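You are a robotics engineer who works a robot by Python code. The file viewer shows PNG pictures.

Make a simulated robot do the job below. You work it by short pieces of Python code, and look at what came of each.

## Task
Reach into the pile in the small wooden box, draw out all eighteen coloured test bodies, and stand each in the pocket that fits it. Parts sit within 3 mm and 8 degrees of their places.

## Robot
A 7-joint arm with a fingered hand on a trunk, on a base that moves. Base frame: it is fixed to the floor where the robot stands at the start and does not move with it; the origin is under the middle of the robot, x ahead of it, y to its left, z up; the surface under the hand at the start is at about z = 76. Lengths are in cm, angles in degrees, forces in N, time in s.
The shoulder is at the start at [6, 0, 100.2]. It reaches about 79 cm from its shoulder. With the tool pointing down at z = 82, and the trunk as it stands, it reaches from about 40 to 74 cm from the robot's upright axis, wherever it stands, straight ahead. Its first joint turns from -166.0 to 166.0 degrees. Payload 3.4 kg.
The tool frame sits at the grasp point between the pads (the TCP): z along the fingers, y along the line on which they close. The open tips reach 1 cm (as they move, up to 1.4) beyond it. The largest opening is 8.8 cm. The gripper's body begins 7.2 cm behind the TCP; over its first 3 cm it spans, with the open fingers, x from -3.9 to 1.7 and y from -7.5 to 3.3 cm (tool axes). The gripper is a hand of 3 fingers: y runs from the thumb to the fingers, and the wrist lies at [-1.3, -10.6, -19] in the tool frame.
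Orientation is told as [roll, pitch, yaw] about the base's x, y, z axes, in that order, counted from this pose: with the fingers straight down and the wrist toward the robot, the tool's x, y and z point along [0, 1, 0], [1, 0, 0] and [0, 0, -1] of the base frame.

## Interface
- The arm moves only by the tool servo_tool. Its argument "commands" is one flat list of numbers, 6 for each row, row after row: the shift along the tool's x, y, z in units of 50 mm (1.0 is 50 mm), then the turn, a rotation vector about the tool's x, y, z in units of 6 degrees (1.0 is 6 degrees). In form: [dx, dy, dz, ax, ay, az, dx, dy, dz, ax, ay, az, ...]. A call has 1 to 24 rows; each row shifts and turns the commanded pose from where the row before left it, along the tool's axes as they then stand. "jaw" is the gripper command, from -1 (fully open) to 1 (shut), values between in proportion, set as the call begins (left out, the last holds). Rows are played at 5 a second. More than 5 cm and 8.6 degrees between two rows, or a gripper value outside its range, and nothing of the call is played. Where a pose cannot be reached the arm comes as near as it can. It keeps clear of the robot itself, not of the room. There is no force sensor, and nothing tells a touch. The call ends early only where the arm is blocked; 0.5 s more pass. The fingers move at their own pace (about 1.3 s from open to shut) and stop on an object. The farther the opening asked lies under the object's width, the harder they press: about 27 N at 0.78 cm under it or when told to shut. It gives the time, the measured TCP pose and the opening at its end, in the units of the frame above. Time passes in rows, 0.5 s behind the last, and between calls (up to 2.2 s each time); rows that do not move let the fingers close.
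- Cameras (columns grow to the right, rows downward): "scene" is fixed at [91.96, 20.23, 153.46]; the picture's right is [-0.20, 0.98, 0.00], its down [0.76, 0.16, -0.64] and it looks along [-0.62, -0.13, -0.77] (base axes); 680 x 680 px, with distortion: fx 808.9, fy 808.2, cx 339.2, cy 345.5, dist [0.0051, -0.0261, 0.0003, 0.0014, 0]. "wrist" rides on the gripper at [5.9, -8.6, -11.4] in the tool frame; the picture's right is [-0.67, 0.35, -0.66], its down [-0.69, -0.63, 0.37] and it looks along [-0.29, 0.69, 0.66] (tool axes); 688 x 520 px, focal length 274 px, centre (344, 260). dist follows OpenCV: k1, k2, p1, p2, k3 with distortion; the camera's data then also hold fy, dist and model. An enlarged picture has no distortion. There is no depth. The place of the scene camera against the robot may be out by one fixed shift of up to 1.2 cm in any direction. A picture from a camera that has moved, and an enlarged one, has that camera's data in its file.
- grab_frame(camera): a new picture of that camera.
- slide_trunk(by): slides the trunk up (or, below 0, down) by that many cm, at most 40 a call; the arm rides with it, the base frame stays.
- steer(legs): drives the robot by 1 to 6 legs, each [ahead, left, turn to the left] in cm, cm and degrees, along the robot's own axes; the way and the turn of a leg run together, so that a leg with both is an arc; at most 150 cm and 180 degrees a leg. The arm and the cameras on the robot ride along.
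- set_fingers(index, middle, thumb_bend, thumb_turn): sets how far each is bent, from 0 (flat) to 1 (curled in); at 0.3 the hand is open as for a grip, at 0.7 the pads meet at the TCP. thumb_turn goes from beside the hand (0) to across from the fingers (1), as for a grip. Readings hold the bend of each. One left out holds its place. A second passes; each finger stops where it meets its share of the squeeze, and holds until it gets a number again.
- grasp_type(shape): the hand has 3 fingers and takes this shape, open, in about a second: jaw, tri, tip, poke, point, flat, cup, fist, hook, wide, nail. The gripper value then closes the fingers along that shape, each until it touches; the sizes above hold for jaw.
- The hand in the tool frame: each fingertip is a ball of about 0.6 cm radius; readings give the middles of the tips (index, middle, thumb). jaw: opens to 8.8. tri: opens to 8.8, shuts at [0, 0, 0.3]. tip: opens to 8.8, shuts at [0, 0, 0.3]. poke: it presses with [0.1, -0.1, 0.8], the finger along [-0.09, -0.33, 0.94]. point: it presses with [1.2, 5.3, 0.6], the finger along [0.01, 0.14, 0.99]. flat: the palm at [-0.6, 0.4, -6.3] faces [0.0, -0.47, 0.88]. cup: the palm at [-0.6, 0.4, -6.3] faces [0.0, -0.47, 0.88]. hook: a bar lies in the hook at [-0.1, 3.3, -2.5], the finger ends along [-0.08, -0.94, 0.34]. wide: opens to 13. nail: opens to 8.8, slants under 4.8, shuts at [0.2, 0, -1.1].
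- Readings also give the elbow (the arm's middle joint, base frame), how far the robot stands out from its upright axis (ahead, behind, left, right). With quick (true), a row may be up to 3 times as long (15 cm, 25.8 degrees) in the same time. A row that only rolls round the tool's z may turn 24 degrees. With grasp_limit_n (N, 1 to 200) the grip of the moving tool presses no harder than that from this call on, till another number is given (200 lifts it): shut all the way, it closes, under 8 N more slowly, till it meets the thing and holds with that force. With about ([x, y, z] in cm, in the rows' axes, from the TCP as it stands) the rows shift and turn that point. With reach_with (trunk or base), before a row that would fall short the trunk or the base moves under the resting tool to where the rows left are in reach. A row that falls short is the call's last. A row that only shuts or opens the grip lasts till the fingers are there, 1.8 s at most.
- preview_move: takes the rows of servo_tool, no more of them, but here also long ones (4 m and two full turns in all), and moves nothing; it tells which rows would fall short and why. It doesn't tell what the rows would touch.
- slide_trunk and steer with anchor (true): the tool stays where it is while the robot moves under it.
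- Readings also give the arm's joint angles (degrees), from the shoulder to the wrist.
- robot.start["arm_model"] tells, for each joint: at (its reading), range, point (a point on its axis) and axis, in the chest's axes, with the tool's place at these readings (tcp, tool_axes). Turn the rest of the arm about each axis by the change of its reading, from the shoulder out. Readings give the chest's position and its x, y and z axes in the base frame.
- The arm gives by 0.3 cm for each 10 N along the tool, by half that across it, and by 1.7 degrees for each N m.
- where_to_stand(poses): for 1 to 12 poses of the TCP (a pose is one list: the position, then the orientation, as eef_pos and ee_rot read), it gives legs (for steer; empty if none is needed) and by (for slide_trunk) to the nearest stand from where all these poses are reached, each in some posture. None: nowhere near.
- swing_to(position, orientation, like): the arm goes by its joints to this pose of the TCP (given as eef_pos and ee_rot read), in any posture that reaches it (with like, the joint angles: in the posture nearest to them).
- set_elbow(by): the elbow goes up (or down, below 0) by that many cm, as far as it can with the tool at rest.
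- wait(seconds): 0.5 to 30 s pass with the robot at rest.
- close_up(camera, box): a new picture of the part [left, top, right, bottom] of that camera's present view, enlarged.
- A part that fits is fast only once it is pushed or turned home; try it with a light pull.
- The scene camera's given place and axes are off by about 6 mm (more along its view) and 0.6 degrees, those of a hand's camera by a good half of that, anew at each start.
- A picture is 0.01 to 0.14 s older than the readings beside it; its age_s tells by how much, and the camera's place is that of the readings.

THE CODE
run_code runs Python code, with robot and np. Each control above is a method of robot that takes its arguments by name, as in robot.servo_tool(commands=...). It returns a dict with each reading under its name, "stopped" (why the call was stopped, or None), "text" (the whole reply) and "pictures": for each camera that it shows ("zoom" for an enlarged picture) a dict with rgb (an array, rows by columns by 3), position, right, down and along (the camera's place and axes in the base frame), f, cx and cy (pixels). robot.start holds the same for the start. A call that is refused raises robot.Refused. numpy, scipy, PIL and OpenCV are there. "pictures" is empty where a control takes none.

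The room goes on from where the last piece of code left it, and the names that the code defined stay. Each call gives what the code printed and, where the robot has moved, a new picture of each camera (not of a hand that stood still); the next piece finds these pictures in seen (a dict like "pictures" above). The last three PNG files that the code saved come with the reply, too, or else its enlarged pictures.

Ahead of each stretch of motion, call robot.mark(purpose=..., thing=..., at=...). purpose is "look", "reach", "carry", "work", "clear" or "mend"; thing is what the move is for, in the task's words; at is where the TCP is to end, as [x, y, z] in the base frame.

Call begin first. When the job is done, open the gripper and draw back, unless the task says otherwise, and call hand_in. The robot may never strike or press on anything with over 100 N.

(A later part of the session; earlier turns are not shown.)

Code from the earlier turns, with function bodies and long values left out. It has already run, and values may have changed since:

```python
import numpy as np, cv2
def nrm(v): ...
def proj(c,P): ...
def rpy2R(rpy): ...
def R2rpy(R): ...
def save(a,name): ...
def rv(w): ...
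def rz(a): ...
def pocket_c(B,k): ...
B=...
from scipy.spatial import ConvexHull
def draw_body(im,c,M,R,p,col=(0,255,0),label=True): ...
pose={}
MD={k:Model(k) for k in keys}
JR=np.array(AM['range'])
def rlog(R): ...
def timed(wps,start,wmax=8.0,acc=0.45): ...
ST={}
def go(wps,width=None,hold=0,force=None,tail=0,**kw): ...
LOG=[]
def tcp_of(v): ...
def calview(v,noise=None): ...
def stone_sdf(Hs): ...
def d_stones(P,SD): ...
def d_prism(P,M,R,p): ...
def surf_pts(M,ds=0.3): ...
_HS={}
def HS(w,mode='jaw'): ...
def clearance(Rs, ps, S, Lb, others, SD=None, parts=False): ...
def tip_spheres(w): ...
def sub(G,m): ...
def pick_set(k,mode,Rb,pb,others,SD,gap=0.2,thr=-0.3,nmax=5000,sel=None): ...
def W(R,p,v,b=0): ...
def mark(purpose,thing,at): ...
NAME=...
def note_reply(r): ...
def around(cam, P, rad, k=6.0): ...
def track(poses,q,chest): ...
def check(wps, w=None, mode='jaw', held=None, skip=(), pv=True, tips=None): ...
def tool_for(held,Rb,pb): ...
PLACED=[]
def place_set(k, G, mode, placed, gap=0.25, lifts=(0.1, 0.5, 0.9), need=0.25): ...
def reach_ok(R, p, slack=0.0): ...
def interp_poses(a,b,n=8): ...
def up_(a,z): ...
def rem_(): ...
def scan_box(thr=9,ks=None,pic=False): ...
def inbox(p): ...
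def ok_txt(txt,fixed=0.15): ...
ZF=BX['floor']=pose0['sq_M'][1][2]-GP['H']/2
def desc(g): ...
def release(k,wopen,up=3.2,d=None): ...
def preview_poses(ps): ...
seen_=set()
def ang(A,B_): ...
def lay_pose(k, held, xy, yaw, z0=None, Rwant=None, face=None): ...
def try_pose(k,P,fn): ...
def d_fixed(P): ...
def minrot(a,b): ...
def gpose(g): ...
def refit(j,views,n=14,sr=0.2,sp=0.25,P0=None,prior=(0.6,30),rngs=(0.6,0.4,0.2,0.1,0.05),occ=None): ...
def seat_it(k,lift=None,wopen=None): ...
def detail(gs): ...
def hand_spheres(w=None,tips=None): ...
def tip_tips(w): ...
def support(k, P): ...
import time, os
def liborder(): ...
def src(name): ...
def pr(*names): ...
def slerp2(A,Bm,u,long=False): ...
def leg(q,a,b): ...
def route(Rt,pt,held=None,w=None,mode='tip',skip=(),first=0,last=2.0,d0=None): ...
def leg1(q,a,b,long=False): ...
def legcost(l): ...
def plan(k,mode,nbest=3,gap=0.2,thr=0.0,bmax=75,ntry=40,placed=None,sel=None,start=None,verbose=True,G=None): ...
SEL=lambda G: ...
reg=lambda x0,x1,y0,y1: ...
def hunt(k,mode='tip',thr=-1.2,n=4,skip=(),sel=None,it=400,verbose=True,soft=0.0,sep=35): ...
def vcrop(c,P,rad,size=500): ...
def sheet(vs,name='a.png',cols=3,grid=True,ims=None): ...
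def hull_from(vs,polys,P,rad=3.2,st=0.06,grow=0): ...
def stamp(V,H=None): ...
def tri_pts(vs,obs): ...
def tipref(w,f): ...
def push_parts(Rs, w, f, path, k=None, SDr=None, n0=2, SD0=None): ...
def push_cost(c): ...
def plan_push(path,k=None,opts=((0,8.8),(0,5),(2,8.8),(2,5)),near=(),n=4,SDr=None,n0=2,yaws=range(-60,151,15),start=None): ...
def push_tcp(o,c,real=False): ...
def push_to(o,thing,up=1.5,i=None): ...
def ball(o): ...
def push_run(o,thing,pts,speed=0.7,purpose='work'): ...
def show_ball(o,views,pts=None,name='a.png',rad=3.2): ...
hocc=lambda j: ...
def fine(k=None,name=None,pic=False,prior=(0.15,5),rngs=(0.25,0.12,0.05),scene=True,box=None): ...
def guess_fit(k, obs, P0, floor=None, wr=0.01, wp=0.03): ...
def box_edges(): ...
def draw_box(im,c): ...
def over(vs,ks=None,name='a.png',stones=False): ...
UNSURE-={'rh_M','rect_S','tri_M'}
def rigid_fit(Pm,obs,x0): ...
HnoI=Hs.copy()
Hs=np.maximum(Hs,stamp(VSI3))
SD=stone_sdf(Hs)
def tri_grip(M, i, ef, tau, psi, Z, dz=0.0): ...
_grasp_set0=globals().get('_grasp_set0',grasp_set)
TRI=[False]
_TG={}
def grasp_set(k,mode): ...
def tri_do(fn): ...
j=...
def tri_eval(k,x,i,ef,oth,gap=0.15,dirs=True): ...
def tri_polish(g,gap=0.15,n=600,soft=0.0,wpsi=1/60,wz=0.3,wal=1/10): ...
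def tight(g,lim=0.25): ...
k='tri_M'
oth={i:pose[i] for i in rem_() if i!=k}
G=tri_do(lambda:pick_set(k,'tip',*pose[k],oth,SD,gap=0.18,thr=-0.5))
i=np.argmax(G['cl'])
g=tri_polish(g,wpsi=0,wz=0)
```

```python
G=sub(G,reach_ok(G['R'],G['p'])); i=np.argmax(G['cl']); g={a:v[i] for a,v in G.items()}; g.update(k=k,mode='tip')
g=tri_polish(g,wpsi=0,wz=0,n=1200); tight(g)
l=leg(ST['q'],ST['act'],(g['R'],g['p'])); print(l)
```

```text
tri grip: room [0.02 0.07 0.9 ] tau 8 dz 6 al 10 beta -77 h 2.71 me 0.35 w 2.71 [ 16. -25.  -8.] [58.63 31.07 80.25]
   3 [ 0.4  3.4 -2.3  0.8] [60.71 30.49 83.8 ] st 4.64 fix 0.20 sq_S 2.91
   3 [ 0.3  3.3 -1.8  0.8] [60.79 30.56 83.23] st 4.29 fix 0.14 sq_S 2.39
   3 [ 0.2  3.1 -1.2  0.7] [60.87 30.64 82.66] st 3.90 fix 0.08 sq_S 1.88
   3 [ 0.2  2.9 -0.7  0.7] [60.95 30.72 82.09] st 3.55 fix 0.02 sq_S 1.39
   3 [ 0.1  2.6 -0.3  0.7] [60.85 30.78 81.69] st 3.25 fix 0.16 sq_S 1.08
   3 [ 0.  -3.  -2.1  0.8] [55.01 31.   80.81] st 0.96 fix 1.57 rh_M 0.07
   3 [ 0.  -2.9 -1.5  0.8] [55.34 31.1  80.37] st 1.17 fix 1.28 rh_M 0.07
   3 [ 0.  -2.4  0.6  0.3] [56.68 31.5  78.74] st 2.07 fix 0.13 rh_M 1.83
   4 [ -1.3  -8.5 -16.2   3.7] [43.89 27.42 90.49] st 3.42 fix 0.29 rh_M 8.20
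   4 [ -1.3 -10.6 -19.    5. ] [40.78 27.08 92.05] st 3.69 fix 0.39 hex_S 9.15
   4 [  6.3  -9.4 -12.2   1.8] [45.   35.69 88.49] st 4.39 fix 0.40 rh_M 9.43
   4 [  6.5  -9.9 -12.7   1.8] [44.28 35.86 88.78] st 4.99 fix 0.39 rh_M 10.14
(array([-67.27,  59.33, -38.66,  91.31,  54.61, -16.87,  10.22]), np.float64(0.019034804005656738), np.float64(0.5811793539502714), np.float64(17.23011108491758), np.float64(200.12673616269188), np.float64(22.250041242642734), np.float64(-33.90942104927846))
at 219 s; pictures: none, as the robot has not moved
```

```python
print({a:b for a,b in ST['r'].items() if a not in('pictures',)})
pr('chain3','jaw_tips','note_reply','curmode','report','held_occ')
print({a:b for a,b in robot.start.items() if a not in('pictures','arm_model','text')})
```

```text
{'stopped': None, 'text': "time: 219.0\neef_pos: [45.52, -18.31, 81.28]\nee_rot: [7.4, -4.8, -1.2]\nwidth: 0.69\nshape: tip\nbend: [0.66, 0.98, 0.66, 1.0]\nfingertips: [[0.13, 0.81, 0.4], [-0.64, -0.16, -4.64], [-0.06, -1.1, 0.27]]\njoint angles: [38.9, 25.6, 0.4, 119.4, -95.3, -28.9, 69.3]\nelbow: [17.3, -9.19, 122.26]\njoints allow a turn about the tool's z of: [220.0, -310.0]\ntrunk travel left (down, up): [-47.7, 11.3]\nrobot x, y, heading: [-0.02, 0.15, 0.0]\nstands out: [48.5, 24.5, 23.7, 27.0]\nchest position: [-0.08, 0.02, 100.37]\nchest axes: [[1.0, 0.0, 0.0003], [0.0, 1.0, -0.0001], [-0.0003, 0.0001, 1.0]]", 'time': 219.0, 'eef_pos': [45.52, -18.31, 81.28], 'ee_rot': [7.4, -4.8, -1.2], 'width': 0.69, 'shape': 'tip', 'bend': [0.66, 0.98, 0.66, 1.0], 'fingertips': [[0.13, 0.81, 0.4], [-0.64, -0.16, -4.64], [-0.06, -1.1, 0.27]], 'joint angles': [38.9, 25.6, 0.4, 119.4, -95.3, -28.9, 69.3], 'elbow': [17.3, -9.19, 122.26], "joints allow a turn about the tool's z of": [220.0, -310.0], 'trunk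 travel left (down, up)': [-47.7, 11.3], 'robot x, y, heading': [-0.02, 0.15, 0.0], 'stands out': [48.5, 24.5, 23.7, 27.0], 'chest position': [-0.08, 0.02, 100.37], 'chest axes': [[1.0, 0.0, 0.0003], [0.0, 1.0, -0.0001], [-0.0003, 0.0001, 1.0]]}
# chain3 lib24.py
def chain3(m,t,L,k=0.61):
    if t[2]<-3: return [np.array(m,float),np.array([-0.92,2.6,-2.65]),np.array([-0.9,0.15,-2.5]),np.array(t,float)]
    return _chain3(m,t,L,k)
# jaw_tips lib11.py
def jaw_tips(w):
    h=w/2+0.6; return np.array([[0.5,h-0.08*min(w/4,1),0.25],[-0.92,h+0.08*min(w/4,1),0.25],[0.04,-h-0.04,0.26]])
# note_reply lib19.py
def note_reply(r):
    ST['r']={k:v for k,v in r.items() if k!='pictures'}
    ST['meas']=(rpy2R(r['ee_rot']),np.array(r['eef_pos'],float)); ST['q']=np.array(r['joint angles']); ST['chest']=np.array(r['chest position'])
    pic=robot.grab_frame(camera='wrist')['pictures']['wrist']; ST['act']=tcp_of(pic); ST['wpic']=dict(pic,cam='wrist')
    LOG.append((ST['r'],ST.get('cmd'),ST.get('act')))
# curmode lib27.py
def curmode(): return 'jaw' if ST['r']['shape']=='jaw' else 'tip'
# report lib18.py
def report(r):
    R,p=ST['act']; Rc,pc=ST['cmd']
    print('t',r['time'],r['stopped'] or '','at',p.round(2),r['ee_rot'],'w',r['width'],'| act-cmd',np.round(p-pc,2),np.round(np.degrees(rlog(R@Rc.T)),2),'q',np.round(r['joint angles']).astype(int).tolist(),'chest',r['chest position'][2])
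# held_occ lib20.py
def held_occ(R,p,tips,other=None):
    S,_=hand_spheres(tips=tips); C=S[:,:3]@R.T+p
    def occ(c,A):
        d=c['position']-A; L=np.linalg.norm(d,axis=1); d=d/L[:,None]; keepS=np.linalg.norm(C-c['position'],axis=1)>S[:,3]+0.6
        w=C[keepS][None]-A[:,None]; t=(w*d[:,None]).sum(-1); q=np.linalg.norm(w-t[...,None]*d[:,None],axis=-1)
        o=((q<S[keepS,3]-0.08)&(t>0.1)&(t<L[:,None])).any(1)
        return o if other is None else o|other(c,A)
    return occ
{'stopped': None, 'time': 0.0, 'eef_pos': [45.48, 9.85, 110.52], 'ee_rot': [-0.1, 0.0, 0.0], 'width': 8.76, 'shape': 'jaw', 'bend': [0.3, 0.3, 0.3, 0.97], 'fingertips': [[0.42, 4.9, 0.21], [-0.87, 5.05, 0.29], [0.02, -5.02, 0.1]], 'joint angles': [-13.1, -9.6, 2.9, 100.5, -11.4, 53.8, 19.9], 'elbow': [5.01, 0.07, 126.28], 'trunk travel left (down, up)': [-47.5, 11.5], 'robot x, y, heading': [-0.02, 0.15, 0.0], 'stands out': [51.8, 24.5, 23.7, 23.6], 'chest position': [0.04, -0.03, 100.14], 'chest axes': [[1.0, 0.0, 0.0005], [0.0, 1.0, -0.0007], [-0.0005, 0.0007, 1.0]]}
at 219 s; pictures: none, as the robot has not moved
```

```python
open('/workdir/runs/start0/lib55.py','w').write('''
ECC=1.8
def ecc_of(w): return min(ECC,w/2+0.6-0.75)
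def ecc_tips(w):
    t=tip_tips(w); t[[0,2],1]+=ecc_of(w); return t
def HS(w,mode='jaw'):
    key=(round(w,2),mode)
    if key not in _HS:
        if mode=='ecc': S,Lb=hand_spheres(tips=ecc_tips(w)); S=S.copy(); S[:,1]-=ecc_of(w); _HS[key]=(S,Lb)
        else: _HS[key]=hand_spheres(w) if mode=='jaw' else tip_spheres(w)
    return _HS[key]
''')
exec(open('/workdir/runs/start0/lib55.py').read())
import collections
B_=[(r['bend'],r['fingertips']) for r,_,_ in LOG if r.get('shape')=='tip' and 'bend' in r]
seen_=set()
for b,t in B_:
    key=(b[0],b[2])
    if key not in seen_: seen_.add(key)
for b,t in sorted({(b[0],b[2]):(b,t) for b,t in B_}.values())[:40]: print(b,t[0],t[2])
HE={j:hunt(j,'ecc',thr=-0.9,n=3) for j in rem_()}
```

```text
Traceback (most recent call last):
  File "code164", line 15, in <module>
    B_=[(r['bend'],r['fingertips']) for r,_,_ in LOG if r.get('shape')=='tip' and 'bend' in r]
                                        ^^^^^
ValueError: not enough values to unpack (expected 3, got 2)
at 219 s; pictures: none, as the robot has not moved
```

```python
B_=[(l[0]['bend'],l[0]['fingertips']) for l in LOG if isinstance(l[0],dict) and l[0].get('shape')=='tip' and 'bend' in l[0]]
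for b,t in sorted({(b[0],b[2]):(b,t) for b,t in B_}.values())[:40]: print(b,t[0],t[2])
HE={j:hunt(j,'ecc',thr=-0.9,n=3) for j in rem_()}
```

```text
[0.31, 0.91, 0.33, 0.98] [0.02, 4.88, 0.17] [0.02, -4.79, 0.2]
[0.49, 0.93, 0.49, 1.0] [0.0, 2.81, 0.41] [-0.04, -2.92, 0.31]
[0.49, 0.93, 0.51, 1.0] [-0.06, 2.82, 0.3] [-0.09, -2.77, 0.29]
[0.5, 0.93, 0.5, 1.0] [0.02, 2.76, 0.42] [-0.05, -2.87, 0.22]
[0.51, 0.93, 0.52, 1.0] [0.04, 2.49, 0.34] [-0.01, -2.69, 0.3]
[0.52, 0.93, 0.52, 1.0] [-0.05, 2.42, 0.42] [0.01, -2.49, 0.15]
[0.52, 0.94, 0.53, 1.0] [-0.01, 2.55, 0.25] [-0.02, -2.61, 0.28]
[0.53, 0.93, 0.53, 1.0] [0.01, 2.54, 0.24] [0.04, -2.55, 0.24]
[0.53, 0.93, 0.54, 1.0] [0.04, 2.39, 0.38] [0.03, -2.56, 0.29]
[0.54, 1.0, 0.55, 1.0] [0.13, 2.26, 0.37] [-0.03, -2.31, 0.32]
[0.54, 1.0, 0.56, 1.0] [0.01, 2.23, 0.27] [0.08, -2.32, 0.18]
[0.55, 0.93, 0.55, 1.0] [-0.04, 2.13, 0.29] [-0.02, -2.28, 0.15]
[0.55, 0.93, 0.56, 1.0] [0.01, 2.2, 0.33] [-0.13, -2.36, 0.21]
[0.55, 0.93, 0.57, 1.0] [-0.04, 2.13, 0.29] [0.1, -2.05, 0.38]
[0.56, 0.93, 0.56, 1.0] [-0.02, 2.08, 0.3] [0.04, -2.18, 0.26]
[0.56, 0.96, 0.55, 1.0] [0.03, 1.98, 0.28] [0.02, -2.32, 0.2]
[0.57, 1.0, 0.55, 1.0] [-0.05, 2.0, 0.27] [0.02, -2.32, 0.2]
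[0.57, 1.0, 0.56, 1.0] [-0.05, 2.0, 0.27] [-0.17, -2.28, 0.21]
[0.57, 1.0, 0.57, 1.0] [0.04, 2.03, 0.29] [0.01, -1.97, 0.2]
[0.58, 0.93, 0.58, 1.0] [0.02, 1.96, 0.41] [-0.01, -1.73, 0.17]
[0.58, 0.97, 0.59, 1.0] [0.09, 1.89, 0.2] [0.05, -1.84, 0.2]
[0.58, 1.0, 0.57, 1.0] [-0.01, 1.84, 0.32] [-0.03, -1.93, 0.23]
[0.58, 1.0, 0.6, 1.0] [0.01, 1.76, 0.39] [-0.03, -1.75, 0.19]
[0.59, 0.93, 0.59, 1.0] [0.01, 1.79, 0.37] [-0.12, -1.81, 0.21]
[0.59, 0.93, 0.6, 1.0] [0.01, 1.79, 0.37] [-0.07, -1.85, 0.3]
[0.59, 0.97, 0.57, 1.0] [0.01, 1.7, 0.33] [-0.01, -2.02, 0.26]
[0.59, 0.98, 0.65, 1.0] [0.09, 1.86, 0.35] [-0.14, -1.11, 0.2]
[0.59, 1.0, 0.58, 1.0] [0.02, 1.81, 0.3] [-0.09, -2.02, 0.24]
[0.59, 1.0, 0.61, 1.0] [-0.04, 1.67, 0.32] [0.08, -1.74, 0.33]
[0.59, 1.0, 0.62, 1.0] [-0.04, 1.67, 0.32] [-0.01, -1.72, 0.31]
[0.6, 0.95, 0.65, 1.0] [0.01, 1.73, 0.23] [-0.18, -1.16, 0.15]
[0.6, 1.0, 0.6, 1.0] [0.04, 1.71, 0.38] [-0.03, -1.67, 0.15]
[0.61, 0.93, 0.62, 1.0] [0.02, 1.53, 0.37] [0.13, -1.15, 0.14]
[0.62, 0.93, 0.63, 1.0] [-0.06, 1.34, 0.32] [0.02, -1.5, 0.26]
[0.63, 0.96, 0.64, 1.0] [-0.01, 1.22, 0.37] [0.02, -1.12, 0.13]
[0.63, 0.99, 0.62, 1.0] [0.04, 1.31, 0.35] [0.03, -1.53, 0.22]
[0.64, 0.98, 0.64, 1.0] [-0.06, 1.21, 0.38] [0.15, -1.27, 0.22]
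[0.65, 0.93, 0.68, 1.0] [0.11, 0.8, 0.38] [-0.08, -0.93, 0.24]
[0.65, 0.98, 0.66, 1.0] [0.05, 1.0, 0.37] [-0.02, -1.23, 0.14]
[0.66, 0.98, 0.66, 1.0] [0.13, 0.81, 0.4] [-0.06, -1.1, 0.27]
tri_S pc 2.67 [-0.02  0.1  -0.11] al 8 mg 0.20 beta 999 [-10.   0. -41.] [53.8 14.8 80.6]
rh_L pc 2.72 [ 0.15 -0.48 -0.2 ] al 14 mg 0.36 beta 70 [-23.  18. -17.] [49.1 13.9 80.3]
rh_L pc 13.36 [-0.46 -0.16 -0.21] al 14 mg 0.21 beta 999 [  12.   -7. -116.] [48.6 15.1 79.6]
tri_L pc 8.85 [-0.3   2.7  -0.29] al 14 mg 0.24 beta 999 [ 28.   1. -32.] [59.1 20.7 79.7]
tri_M pc 0.17 [0.03 0.22 0.27] al 14 mg 0.24 beta 999 [-30.  -5.  99.] [57.9 30.  80.7]
tri_M pc 0.19 [0.01 0.24 0.23] al 9 mg 0.23 beta 999 [-2. -7. 86.] [58.5 30.  80.5]
rh_M pc 1.65 [ 0.64  0.25 -0.98] al 2 mg 0.37 beta 999 [ 17.  -2. -15.] [53.4 28.8 79.9]
rh_M pc 8.16 [-0.19  0.48 -0.56] al 15 mg 0.75 beta -80 [20. 16. 70.] [53.2 29.2 79.6]
cyl_L pc 10.52 [-0.37 -0.4   0.42] al 14 mg 0.22 beta -80 [ 7. 44. 88.] [43.6 14.6 80.6]
sq_S pc -1.26 [ 0.3  -0.08  0.16] al 6 mg 0.21 beta 999 [-11.  -0.  72.] [60.  28.3 80. ]
hex_S pc 9.35 [-0.33 -0.26 -0.04] al 6 mg 0.46 beta 999 [  -6.   -4. -177.] [46.  17.  79.7]
at 219 s; pictures: none, as the robot has not moved
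```

```python
k='tri_M'; g=HE[k][1]; print(R2rpy(g['R']).round(),g['p'].round(2),g['wo'])
l=leg(ST['q'],ST['act'],(g['R'],g['p'])); print(l[0].round(),np.round(l[1:],1))
release('rect_S',1.9,up=3.0)
hov=g['p']-g['R']@[0,ECC,0]+[0,-0.3,5.5]
wps=route(g['R'],hov,w=3.0,mode='tip',last=1.0); txt=check(wps,w=3.0,mode='tip')
ps=timed(wps,ST['cmd']); Q,worst,ac=track(ps,ST['q'],ST['chest']); print(Q[::2].round().astype(int))
```

```text
[-2. -7. 86.] [58.46 29.97 80.5 ] 4.15
[ -12.   68.   14.   47. -144.  -53.   90.] [  0.    3.8  18.7  81.3  86.8 -62.9]
rows 2 hand: fixed 1.00@0% bodies 2.68@0% stones 9.00@0% | ik 0.00 arm 4.5 q [37, 21, -1, 119, -103, -30, 79]
4 rows t 221.2  at [ 45.38 -18.16  84.38] [7.4, -4.7, -1.2] w 1.65 | act-cmd [-0.07  0.32 -0.05] [ 0.2   0.02 -0.08] q [37, 20, -1, 120, -103, -30, 79] chest 100.37
path height 89.5 room 1.57
rows 14 hand: fixed 1.57@62% bodies 2.35@0% stones 9.00@0% | ik 0.02 arm 3.9 q [-10, 59, 11, 52, -142, -58, 91] | every row is in reach
[[  37   20   -2  118 -107  -33   81]
 [  33   16   -1  115 -117  -42   83]
 [  27   17    5  114 -119  -42   82]
 [  19   21   10  108 -122  -41   83]
 [   9   30   13   95 -129  -43   87]
 [  -2   42   12   75 -137  -49   92]
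 [ -11   58   11   52 -142  -59   92]]
at 221 s; pictures: scene, wrist
```

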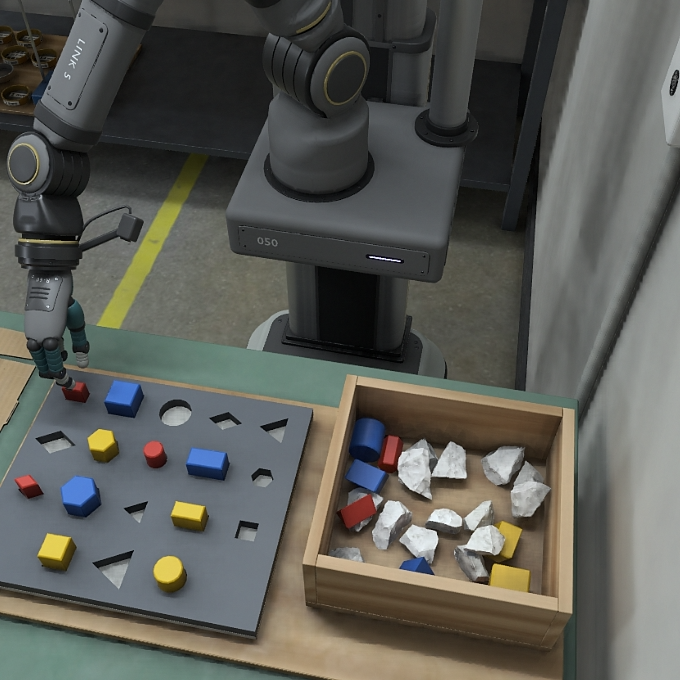

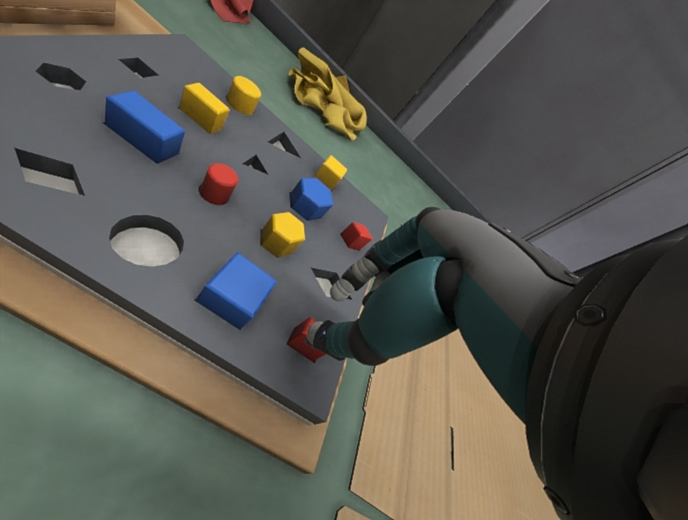

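```python
open('/workdir/runs/start0/lib56.py','w').write('''
def real(g):
    # an off-centre grip, told at the true TCP
    E=ecc_of(g['wo']); return dict(g,ot=g['ot']-g['Rt']@[0,E,0],p=g['p']-g['R']@[0,E,0])
def edge_spots(k,over=0.45):
    hw=np.linalg.norm(MD[k].P[0])*np.sqrt(3)/2; f=lambda a,b:tuple((B['o']+rz(B['yaw'])@[a,b,0])[:2]); out=[]
    for a in (-9.5,-6,-3,0,3,6,9.5): out.append((f(a,15.0+over-hw),B['yaw']))
    for b in (-3,0,3,6,9,12): out.append((f(-12.75-over+hw,b),B['yaw']+90))
    return out
def tri_lays(g,held,start,spots=None,n=6,minsup=0.3,hand=None,ntry=10,sel=None):
    k=g['k']; out=[]; placed={j:pose[j] for j in PLACED}; S,Lb=hand or HS(round(g['w']+0.7,1),'tip')
    for xy,yaw in spots or edge_spots(k):
        seen_=[]
        for ywant in (yaw,yaw-180,yaw+180):
          for roll in (-50,0,50):
            if abs(ywant)>185: continue
            P=lay_pose(k,held,np.array(xy,float),yaw,Rwant=rpy2R([roll,0,ywant])); T=tool_for(held,*P)
            if any(ang(T[0],a)<5 for a in seen_): continue
            seen_.append(T[0])
            if support(k,P)<minsup or not reach_ok(T[0][None],T[1][None])[0]: continue
            Pk=surf_pts(MD[k],0.5)@P[0].T+P[1]
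            if min(d_prism(Pk,MD[j],*placed[j]).min() for j in placed)<0.5 or clearance(T[0][None],T[1][None],S,Lb,placed,None)[0]<0.12: continue
            l=leg(start[0],start[1],T)
            if l[1]>0.15 or l[2]<0.5: continue
            o=try_pose(k,P,lambda:tri_do(lambda:plan(k,'tip',nbest=1,gap=0.2,thr=0.12,start=(l[0],T),verbose=False,ntry=ntry,bmax=60,sel=sel or (lambda G:(np.abs(G['tau'])<5)&(G['mg']>0.4)))))
            if o: out.append((o[0]['cost']+legcost(l)+np.linalg.norm(np.array(xy)-pocket_c(B,k)[:2])/60,P,T,o[0],xy,yaw,l[0]))
    out.sort(key=lambda o:o[0])
    for o in out[:n]: print(np.round(o[4],1),'lay',R2rpy(o[2][0]).round(),'total %.2f'%o[0],'ef',o[3]['ef'],end=' '); desc(o[3]); print('     ',o[6].round(),o[3]['q1'].round(),o[3]['q2'].round())
    return out
''')
exec(open('/workdir/runs/start0/lib56.py').read()); t0=time.time()
gr=real(g); held=(k,gr['Rt'].T,-gr['Rt'].T@gr['ot']); l=leg(ST['q'],ST['act'],(gr['R'],gr['p']))
hand=hand_spheres(tips=ecc_tips(4.2))
lays=tri_lays(gr,held,(l[0],(gr['R'],gr['p'])),hand=hand,n=8); print(time.time()-t0)
```

```text
[42.8  4.2] lay [45. -3. 84.] total 10.54 ef 2 tri_M tip cost 5.93 cl 0.50 al 0 cv 0 mg 0.45/1.55 beta -33 h 0.60 w 2.68 lift 0.1 pick [ 58 -30  -1] place [-33  -1  91]
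      [  14.   64.    4.   64. -148.  -98.   91.] [ 52.  56.  18. 126. -84. -72.  45.] [  37.   25.   24.  128. -105.  -38.   -4.]
[42.9  1.2] lay [45. -3. 84.] total 11.18 ef 2 tri_M tip cost 6.22 cl 0.50 al 0 cv 0 mg 0.75/1.55 beta -33 h 0.90 w 2.68 lift 0.1 pick [ 58 -30  -1] place [-33  -1  91]
      [  16.   66.    2.   61. -149. -101.   89.] [ 54.  56.  16. 123. -88. -73.  49.] [  37.   26.   24.  128. -105.  -37.   -5.]
[42.8  4.2] lay [ 45.  -3. -96.] total 11.42 ef 0 tri_M tip cost 6.63 cl 0.50 al 0 cv 0 mg 0.75/1.55 beta 38 h 0.90 w 2.68 lift 0.1 pick [ -52   29 -178] place [ 38  -1 -90]
      [-10.  37.  29. 129.  93. -75.  38.] [ 64.  65.  64. 101. 160. -70. -26.] [  9.  34.  38. 130.  87. -68.  23.]
[42.9  1.2] lay [ 45.  -3. -96.] total 11.77 ef 0 tri_M tip cost 6.85 cl 0.50 al 0 cv 0 mg 0.75/1.55 beta 38 h 0.90 w 2.68 lift 0.1 pick [ -52   29 -178] place [ 38  -1 -90]
      [ -3.  36.  31. 133.  88. -74.  39.] [ 66.  65.  62.  98. 160. -74. -30.] [  9.  34.  38. 130.  87. -68.  23.]
[42.9 -1.8] lay [ 45.  -3. -96.] total 11.81 ef 0 tri_M tip cost 6.78 cl 0.50 al 0 cv 0 mg 0.45/1.55 beta -48 h 0.60 w 2.68 lift 0.1 pick [ 42  29 179] place [-48  -1 152]
      [  5.  35.  32. 136.  82. -73.  39.] [  9.  44.  33. 101. 132. -78.  73.] [ 65.  80.  72.  93. 160. -75.  17.]
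[42.9 -1.8] lay [45. -3. 84.] total 12.01 ef 2 tri_M tip cost 6.64 cl 0.50 al 0 cv 0 mg 1.05/1.55 beta -33 h 1.20 w 2.68 lift 0.1 pick [ 58 -30  -1] place [-33  -1  91]
      [  19.   68.    1.   56. -150. -105.   88.] [ 56.  56.  15. 120. -92. -75.  53.] [  38.   26.   24.  128. -105.  -37.   -5.]
8.74287462234497
at 221 s; pictures: none, as the robot has not moved
```

```python
open('/workdir/runs/start0/lib57.py','w').write('''
_leg1=globals().get('_leg1',leg1)
def leg1(q,a,b,long=False):
    th=np.degrees(np.linalg.norm(rlog(a[0].T@b[0]))); th=360-th if long else th; n=max(3,int(th/15)+1); z=91 if inbox(a[1]) or inbox(b[1]) else max(a[1][2],b[1][2],86); A=up_(a,z); Bp=up_(b,z)
    Q,worst,ac=track([up_(a,z-1)]+[(slerp2(a[0],b[0],u,long),A[1]+(Bp[1]-A[1])*u) for u in np.linspace(0,1,n+1)[1:]]+[b],q,ST['chest']); lim=np.minimum(Q-JR[:,0],JR[:,1]-Q).min()
    return Q[-1],worst,ac,lim,np.abs(np.diff(np.vstack([q,Q]),axis=0)).sum(0).max(),th,np.abs(Q[:,5]).min()
def preview_seq(Ts):
    a=ST['act']; ps=[]
    for b in Ts:
        z=92 if inbox(a[1]) or inbox(b[1]) else 86; n=max(1,int(np.ceil(float(ang(a[0],b[0]))/45))); ps+=[up_(a,z)]*(inbox(a[1]) or not ps)+interp_poses(up_(a,z),up_(b,z),n)+[b]; a=b
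    t=preview_poses(ps[:24]); print(len(ps),'chain:',t); return 'every row' in t
''')
exec(open('/workdir/runs/start0/lib57.py').read())
o=lays[0]
if preview_seq([(gr['R'],gr['p']),o[2],(o[3]['R'],o[3]['p']),(o[3]['Rp'],o[3]['pp'])]):
    mark('reach',NAME[k],gr['p']); go(wps,width=3.0)
    UNSURE|={'sq_S'}
    c=fine(k); cs=calview(around('scene',np.array([57,29,80.]),6))
    VV=[vcrop(c,[58.5,28.5,79.8],4.5,700),vcrop(cs,[58.5,28.5,79.8],4.5,700)]; over(VV,stones=True)
```

```text
Traceback (most recent call last):
  File "code168", line 15, in <module>
    if preview_seq([(gr['R'],gr['p']),o[2],(o[3]['R'],o[3]['p']),(o[3]['Rp'],o[3]['pp'])]):
       ~~~~~~~~~~~^^^^^^^^^^^^^^^^^^^^^^^^^^^^^^^^^^^^^^^^^^^^^^^^^^^^^^^^^^^^^^^^^^^^^^^^
TypeError: can't multiply sequence by non-int of type 'numpy.bool'
at 221 s; pictures: none, as the robot has not moved
```

```python
t=open('/workdir/runs/start0/lib57.py').read().replace("*(inbox(a[1]) or not ps)","*int(bool(inbox(a[1])) or not ps)"); open('/workdir/runs/start0/lib57.py','w').write(t); exec(t)
if preview_seq([(gr['R'],gr['p']),o[2],(o[3]['R'],o[3]['p']),(o[3]['Rp'],o[3]['pp'])]):
    mark('reach',NAME[k],gr['p']); go(wps,width=3.0)
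    UNSURE|={'sq_S'}
    c=fine(k); cs=calview(around('scene',np.array([57,29,80.]),6))
    VV=[vcrop(c,[58.5,28.5,79.8],4.5,700),vcrop(cs,[58.5,28.5,79.8],4.5,700)]; over(VV,stones=True)
```

```text
15 chain: every row is in reach
14 rows t 225.5  at [58.39 27.9  85.57] [-1.6, -7.4, 86.0] w 2.69 | act-cmd [-0.02  0.32 -0.24] [-0.05 -0.09 -0.14] q [-10, 59, 12, 53, -142, -57, 91] chest 100.42
cam {'n': 114, 'inl': 0.93, 'rot': array([ 0.08,  0.15, -0.44]), 'sh': array([ 0.06, -0.04, -0.01])}
tri_M moved [ 0.04 -0.02  0.04] [-0.4 -0.8 -0.5] {'inl': [0.52, 0.31], 'med': 0.0069}
at 226 s; pictures: scene, wrist, a.png
```

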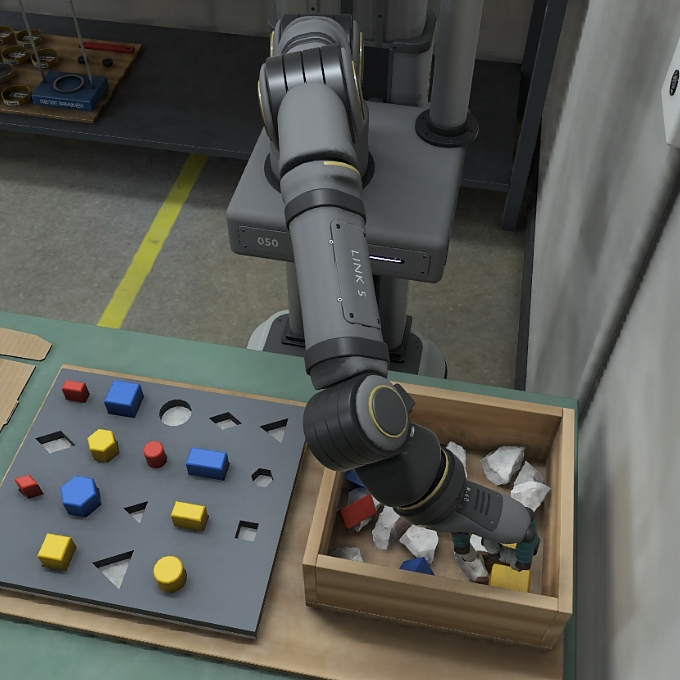

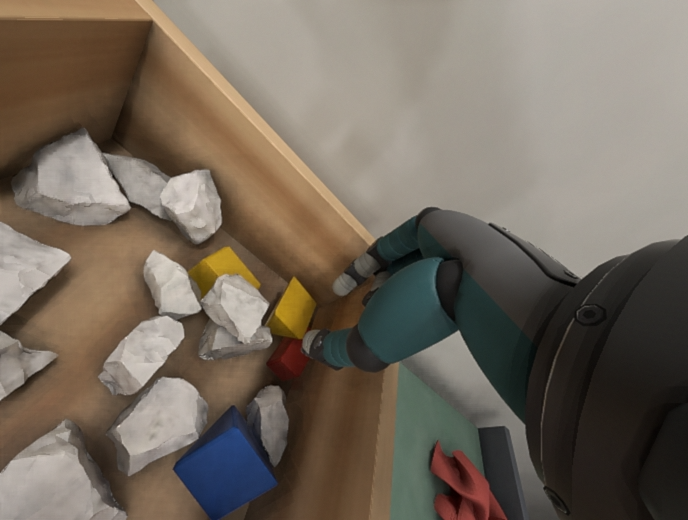

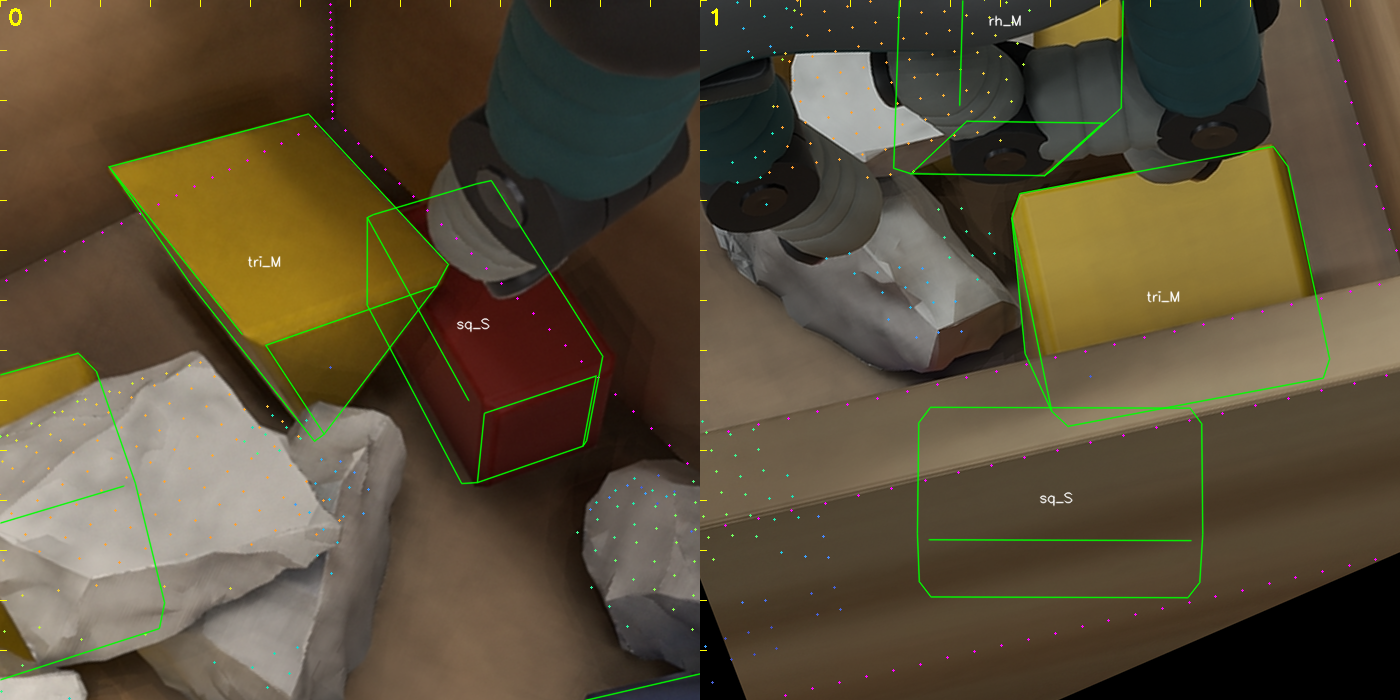

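```python
R_,p_=ST['act']; refit('sq_S',[c],n=10,sr=0.05,sp=0.15,prior=(0.4,15),rngs=(0.3,0.2,0.1,0.05),occ=hocc('sq_S'),floor=ZF); UNSURE-={'sq_S'}
refit('tri_M',[c,cs],n=4,sr=0.02,sp=0.03,prior=(0.1,4),rngs=(0.1,0.05),occ=hocc('tri_M'),floor=ZF)
for ob in ({0:(365,447),1:(232,332)},{0:(317,404),1:(298,297)},{0:(385,415),1:(320,328)},{0:(340,535),1:(128,178)}): P_,e=tri_pts(VV,ob); print(P_.round(2),e)
VC=[(c,cs)]
r=robot.set_fingers(index=0.36,thumb_bend=0.69); note_reply(r); print(r['text'])
```

```text
sq_S [60.43 28.07 79.26] moved [ 0.06 -0.12  0.04] 3 {'inl': [0.56], 'med': 0.0048} lowest 0.0
tri_M [58.32 30.09 80.05] moved [ 0.02 -0.01 -0.02] 3 {'inl': [0.77, 0.31], 'med': 0.009} lowest -0.0
[57.84 27.14 79.71] [0.06, 0.06]
[57.65 28.01 79.84] [0.01, 0.01]
[58.24 27.89 79.59] [0.37, 0.37]
[56.26 25.91 81.12] [0.29, 0.29]
time: 226.9
eef_pos: [58.31, 27.89, 85.55]
ee_rot: [-1.6, -7.4, 86.0]
width: 3.43
shape: fingers
bend: [0.37, 0.93, 0.68, 1.0]
fingertips: [[0.53, 4.16, 0.42], [-0.79, -0.3, -3.98], [0.13, -0.72, 0.16]]
joint angles: [-10.4, 59.0, 11.5, 52.7, -142.2, -57.2, 90.7]
elbow: [29.47, 4.98, 110.85]
trunk travel left (down, up): [-47.7, 11.3]
robot x, y, heading: [-0.02, 0.15, 0.0]
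stands out: [62.3, 24.5, 32.8, 23.7]
chest position: [0.05, 0.19, 100.42]
chest axes: [[1.0, 0.0, -0.0001], [0.0, 1.0, -0.0008], [0.0001, 0.0008, 1.0]]
at 227 s; pictures: scene, wrist
```

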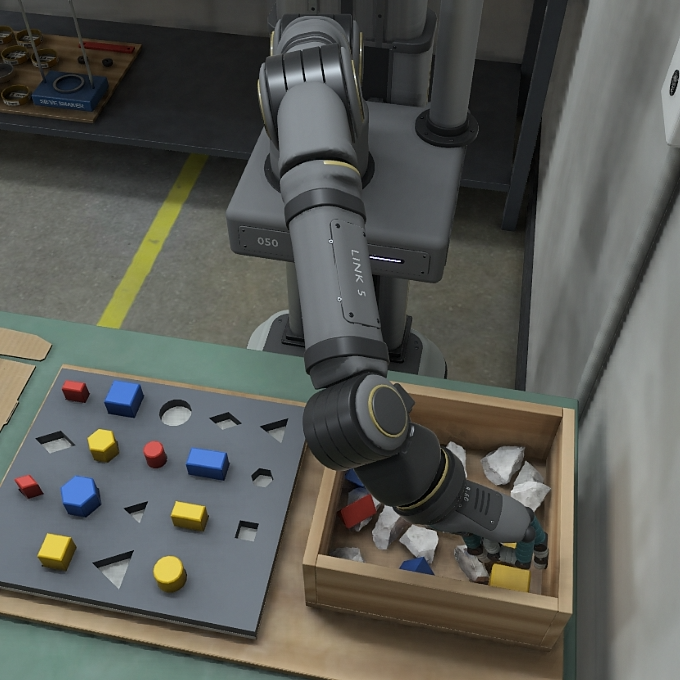

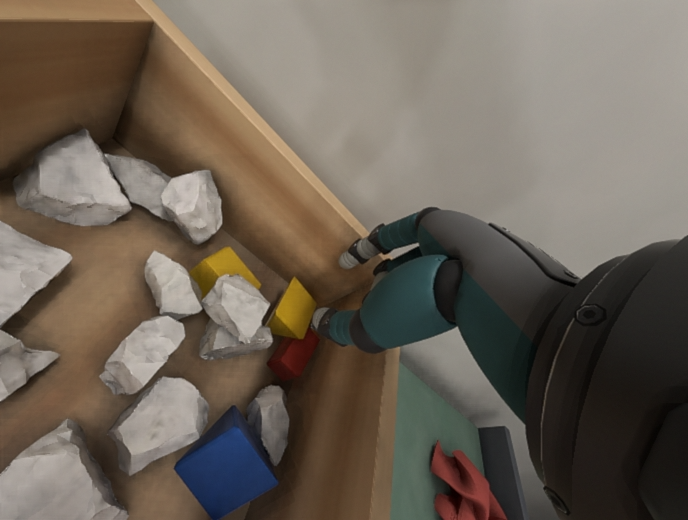

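```python
open('/workdir/runs/start0/lib58.py','w').write('''
def pinch_eval(k,tips,R,p,oth,S,Lb,tipsc=None):
    # two balls that close along the line between them
    M=MD[k]; Rb,pb=pose[k]; T=(tips[[0,2]]@R.T+p-pb)@Rb; u=nrm(T[0]-T[1]); ct=[]
    for j,sg in ((0,-1),(1,1)):
        ss=np.arange(-0.5,1.5,0.02); P=T[j]+np.outer(sg*ss,u); dd=P@M.N.T-M.D; d=dd.max(1)-0.6
        if d.min()>0 or d[0]<=0: return None
        i=np.argmax(d<=0); f=dd[i].argmax(); n=M.N[f]; c=P[i]-0.6*n; e=M.N@c-M.D; cs=M.N@n; ok=np.abs(cs)<0.999; mg=-e/np.sqrt(np.maximum(1-cs**2,1e-6))
        if M.shape=='cyl' and abs(n[2])<0.1: ok&=np.abs(M.N[:,2])>0.1; n=nrm(np.r_[P[i,:2],0]); c=P[i]-0.6*n; mg=np.where(ok,M.H/2-0.15-abs(c[2]),9)
        ct.append((ss[i],c,n,mg[ok].min()))
    line=nrm(ct[0][1]-ct[1][1]); al=np.degrees(np.arccos(min(ct[0][2]@line,-ct[1][2]@line))); uw=Rb@u; d1=nrm(np.array([0,0,1.])-uw*uw[2])
    c=clearance(np.array([R]*4),p+np.outer([0,0.5,1.2,2.2],d1),S,Lb,oth,SD,parts=True).min(0)
    S2=S[(Lb==3)&(S[:,2]<-0.55)&(S[:,2]>-4.5)]; me=(d_prism(S2[:,:3]@R.T+p,M,Rb,pb)-S2[:,3]).min()
    return dict(k=k,R=R,p=p,Rt=Rb.T@R,ot=Rb.T@(p-pb),gaps=np.array([ct[0][0],ct[1][0]]),al=al,mg=min(ct[0][3],ct[1][3]),parts=c,cl=c.min(),me=me,d1=d1,w=np.linalg.norm(T[0]-T[1])-1.2-ct[0][0]-ct[1][0],tips=tips,mode='tip')
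def pinch_polish(k,tips,R0,p0,n=1200,soft=0.0,sr=4.0,gap=0.12,wang=1/80):
    tips=np.array(tips,float); oth={j:pose[j] for j in pose if j!=k and np.linalg.norm(pose[j][1]-pose[k][1])<22}; S,Lb=hand_spheres(tips=tips); rs=np.random.RandomState(0); mid=(tips[0]+tips[2])/2
    def cost(e):
        if e is None: return 1e9
        c=e['parts']; return -min(c[0],0.25)*5+max(0.06-c[0],0)*15-min(c[1]+soft,0.25)*4-min(c[2]+soft,0.25)*4+max(e['al']-5,0)/10+max(e['al']-13,0)/2+max(0.5-e['mg'],0)*3+max(0.25-e['mg'],0)*12+max(0.15-e['me'],0)*15+np.maximum(gap-e['gaps'],0).sum()*12+float(ang(e['R'],R0))*wang+(0 if reach_ok(e['R'][None],e['p'][None])[0] else 5)
    best=pinch_eval(k,tips,R0,p0,oth,S,Lb); bc=cost(best); R,p=R0,p0
    for i in range(n):
        s_=rs.choice([0.25,1.0]); Rn=R@rv(rs.randn(3)*np.radians(sr)*s_*(rs.rand(3)<0.5)); e=pinch_eval(k,tips,Rn,p+(R-Rn)@mid+rs.randn(3)*0.08*s_*(1 if best else 3),oth,S,Lb)
        if cost(e)<bc: best,bc=e,cost(e); R,p=e['R'],e['p']
    print('pinch: room',best['parts'].round(2),'gaps',best['gaps'].round(2),'al %.0f mg %.2f me %.2f'%(best['al'],best['mg'],best['me']),R2rpy(R).round(),p.round(2)); best['pc']=bc; return best
def tight2(g,lim=0.2):
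    S,Lb=hand_spheres(tips=g['tips']); Pw=S[:,:3]@g['R'].T+g['p']; ds=d_stones(Pw,SD)-S[:,3]; df=d_fixed(Pw)-S[:,3]; oth=[j for j in pose if j!=g['k']]
    db=np.array([d_prism(Pw,MD[j],*pose[j])-S[:,3] for j in oth])
    for i in np.where((ds<lim)|(db.min(0)<lim)|(df<lim+0.25*(Lb==4)))[0]: print('  ',Lb[i],S[i].round(1),Pw[i].round(2),'st %.2f fix %.2f %s %.2f'%(ds[i],df[i],oth[db[:,i].argmin()],db[:,i].min()))
def hull_pts(P,st=0.06):
    P=np.array(P,float); H=ConvexHull(P); ax=[np.arange(P[:,i].min(),P[:,i].max()+st,st) for i in range(3)]; V=np.stack(np.meshgrid(*ax,indexing='ij'),-1).reshape(-1,3)
    return V[(V@H.equations[:,:3].T+H.equations[:,3]<0.02).all(1)]
def draw_hand(v,R,p,tips,im=None,near=None):
    im=v['rgb'].copy() if im is None else im; S,Lb=hand_spheres(tips=np.array(tips,float))
    for P_,r,l in zip(S[:,:3]@R.T+p,S[:,3],Lb):
        if l<4 and (near is None or np.linalg.norm(P_-near)<3.5) and (P_-v['position'])@v['along']>2: u=proj(v,P_); cv2.circle(im,(int(u[0]),int(u[1])),int(r*v['f']/np.linalg.norm(P_-v['position'])),(0,255,255),1,cv2.LINE_AA)
    return im
''')
exec(open('/workdir/runs/start0/lib58.py').read())
tipH=hull_pts([(57.65,28.1,79.9),(57.85,27.1,79.8),(58.35,27.8,79.4),(58.4,27.1,79.2),(57.3,28.1,79.6),(56.9,26.6,80.3),(56.9,27.3,80.3),(57.0,26.0,79.5),(58.3,27.1,ZF),(58.2,27.9,ZF),(57.3,28.0,ZF),(57,26,ZF)])
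Hs=np.where(reg(57.0,59.3,25.6,29),ZF,Hs).astype(np.float32); Hs=stamp(tipH,Hs); HnoI=stamp(tipH,np.where(reg(57.0,59.3,25.6,29),ZF,HnoI).astype(np.float32)); SD=stone_sdf(Hs)
tips=np.array([[0.52,4.38,0.35],[-0.79,-0.3,-3.98],[0.08,-0.74,0.2]])
R0_=g['R']@rz(5); pmid=g['p']+g['R']@[0,0,0.25]
e=pinch_polish(k,tips,R0_,pmid-R0_@(tips[0]+tips[2])/2); tight2(e)
cz=calview(around('wrist',ST['act'][1]+ST['act'][0]@[0,2,0],4)); v=vcrop(cz,ST['act'][1]+ST['act'][0]@[0,2,-0.5],4,700); save(draw_hand(v,*tcp_of(ST['wpic']),ST['r']['fingertips']),'a.png')
```

```text
pinch: room [ 0.06  0.26 -0.02] gaps [0.1  0.24] al 5 mg 0.37 me 0.39 [-3. -6. 84.] [58.62 28.13 80.39]
   3 [ 0.6  4.5 -2.1  0.8] [58.31 32.49 82.87] st 4.08 fix 0.20 rh_M 3.12
   3 [ 0.6  4.6 -1.5  0.7] [58.38 32.59 82.31] st 4.03 fix 0.13 sq_S 2.90
   3 [ 0.6  4.6 -0.9  0.7] [58.45 32.68 81.75] st 3.76 fix 0.06 sq_S 2.68
   3 [ 0.6  4.5 -0.5  0.7] [58.49 32.64 81.32] st 3.50 fix 0.14 sq_S 2.50
   2 [ 0.1 -0.7  0.2  0.6] [58.48 27.43 80.11] st -0.02 fix 1.23 sq_S 0.26
   3 [0.5 4.8 0.6 0.3] [58.63 32.96 80.28] st 3.62 fix 0.17 sq_S 2.88
   3 [ 0.1 -1.   0.6  0.3] [58.48 27.19 79.7 ] st -0.01 fix 1.09 sq_S 0.49
at 227 s; pictures: a.png
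```

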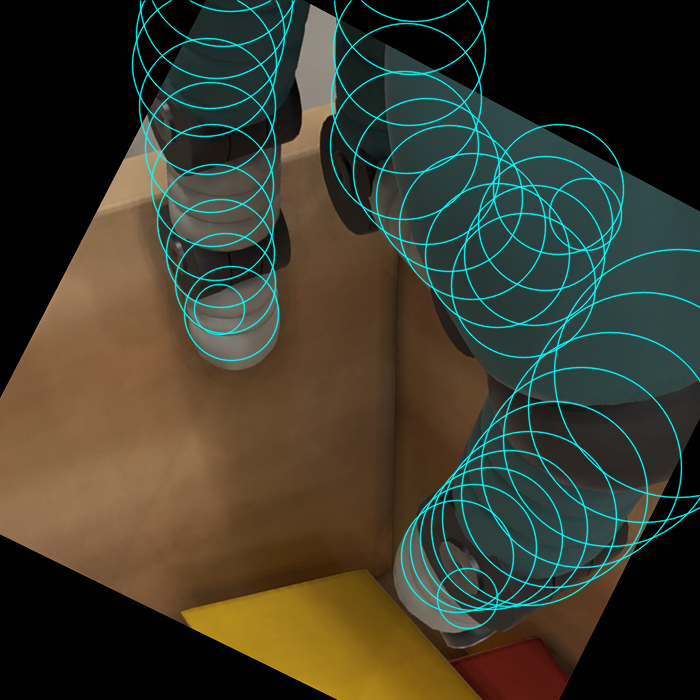

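```python
r=robot.set_fingers(index=0.34); note_reply(r); print(r['fingertips'],r['bend'])
tips=0.5*tips+0.5*np.array(r['fingertips']); tips[1]=r['fingertips'][1]; tips[[0,2],2]+=0.08
e=pinch_polish(k,tips,e['R'],e['p'],n=800); tight2(e)
wps=[W(e['R'],e['p']+e['d1']*2.5+[0,-0.1,0],1.8,0.6),W(e['R'],e['p']+e['d1']*1.3,1.0)]
assert ok_txt(check(wps,tips=tips),0.0); go(wps)
c=fine(k); cs=calview(around('scene',np.array([58,29.5,80.5]),5))
VV=[vcrop(c,[58.5,30,80.5],4.2,700),vcrop(cs,[58.5,30,80.5],4.2,700)]
ims=[draw_hand(v,*ST['act'],ST['r']['fingertips']) for v in VV]
for im,v in zip(ims,VV): draw_body(im,v,MD[k],*pose[k]); draw_box(im,v)
sheet(VV,cols=2,ims=ims)
```

```text
[[0.49, 4.29, 0.38], [-0.79, -0.3, -3.98], [0.13, -0.72, 0.16]] [0.36, 0.93, 0.68, 1.0]
pinch: room [0.06 0.24 0.1 ] gaps [0.12 0.18] al 1 mg 0.44 me 0.34 [-3. -3. 83.] [58.69 28.19 80.58]
   3 [ 0.6  4.4 -2.   0.8] [58.47 32.52 82.77] st 4.15 fix 0.17 sq_S 3.08
   3 [ 0.6  4.4 -1.4  0.7] [58.54 32.6  82.2 ] st 3.98 fix 0.11 sq_S 2.79
   3 [ 0.6  4.5 -0.8  0.7] [58.61 32.68 81.64] st 3.68 fix 0.06 sq_S 2.56
   3 [ 0.5  4.4 -0.4  0.7] [58.65 32.64 81.21] st 3.44 fix 0.14 sq_S 2.40
   2 [ 0.1 -0.7  0.3  0.6] [58.52 27.49 80.27] st 0.13 fix 1.40 sq_S 0.24
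   3 [0.5 4.7 0.6 0.3] [58.8  32.97 80.18] st 3.61 fix 0.16 sq_S 2.83
   3 [ 0.1 -1.   0.6  0.3] [58.51 27.24 79.87] st 0.10 fix 1.26 sq_S 0.46
rows 3 hand: fixed 0.11@88% bodies 0.56@88% stones 1.35@88% | ik 0.01 arm 3.9 q [-13, 61, 9, 54, -143, -51, 92] | every row is in reach
3 rows t 228.9  at [58.75 27.97 82.06] [-3.1, -3.5, 83.4] w 3.49 | act-cmd [ 0.03  0.12 -0.06] [ 0.14 -0.03  0.08] q [-13, 61, 9, 54, -143, -51, 92] chest 100.42
cam {'n': 165, 'inl': 0.91, 'rot': array([ 0.14,  0.17, -0.38]), 'sh': array([ 0.01, -0.05, -0.05])}
tri_M moved [-0.04 -0.01 -0.02] [1.4 1.9 0.2] {'inl': [0.33, 0.17], 'med': 0.0068}
at 229 s; pictures: scene, wrist, a.png
```

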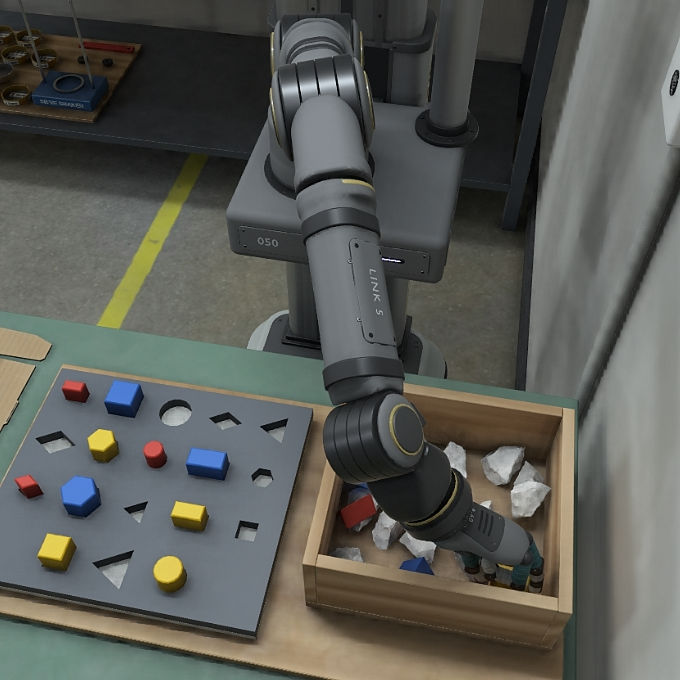

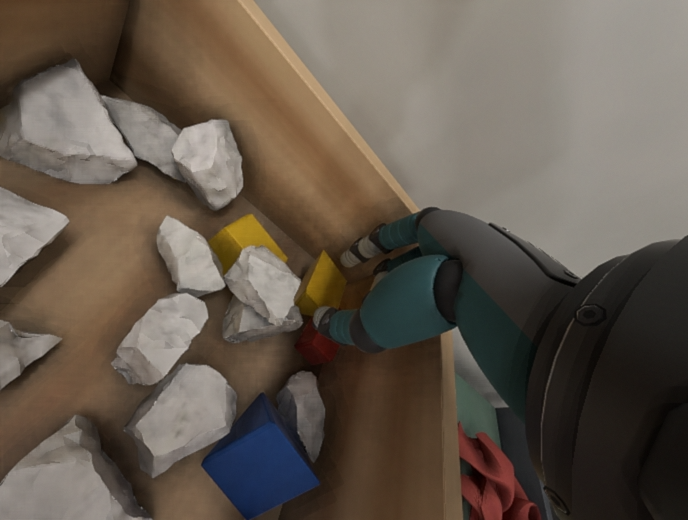

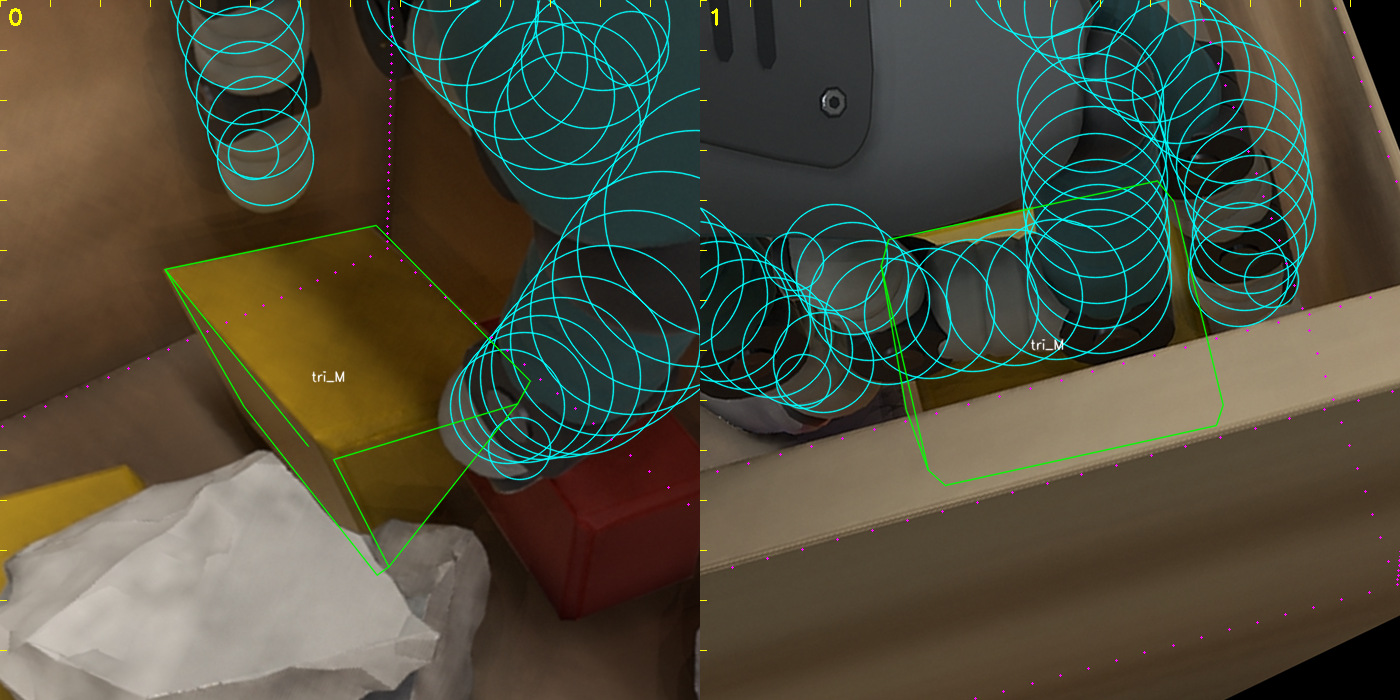

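```python
pose[k]=(pose[k][0],pose[k][1]); R,p=e['R'],e['p']
go([W(R,p+e['d1']*0.7,0.6,0.3),W(R,p,0.5)],force=7)
fine(k,prior=(0.05,2)); print('reached',(ST['act'][0].T@(ST['act'][1]-p)).round(2),ST['r']['fingertips'])
r=robot.set_fingers(index=0.48,thumb_bend=0.8); note_reply(r); print(r['fingertips'],r['bend'],r['width'])
fine(k,prior=(0.3,12),pic=True)
```

```text
3 rows t 230.2  at [58.75 28.24 80.45] [-3.4, -3.0, 83.4] w 3.34 | act-cmd [ 0.08  0.11 -0.25] [-0.09  0.06 -0.11] q [-15, 63, 5, 54, -140, -51, 90] chest 100.54
cam {'n': 137, 'inl': 0.88, 'rot': array([ 0.2 ,  0.12, -0.31]), 'sh': array([-0.01,  0.02,  0.  ])}
tri_M moved [-0.    0.03  0.02] [ 0.2  2.3 -2.6] {'inl': [0.19, 0.0], 'med': 0.011}
reached [-0.02  0.06  0.14] [[0.51, 4.43, 0.36], [-0.79, -0.3, -3.98], [0.13, -0.38, 0.0]]
[[0.5, 4.39, 0.33], [-0.79, -0.3, -3.98], [0.22, -0.1, 0.11]] [0.36, 0.93, 0.73, 1.0] 3.0
cam {'n': 126, 'inl': 0.94, 'rot': array([ 0.12,  0.11, -0.23]), 'sh': array([-0.01,  0.04, -0.01])}
tri_M moved [-0.05  0.07  0.34] [-14.5  -4.   -7.6] {'inl': [0.29, 0.03], 'med': 0.0111}
at 231 s; pictures: scene, wrist, a.png
```

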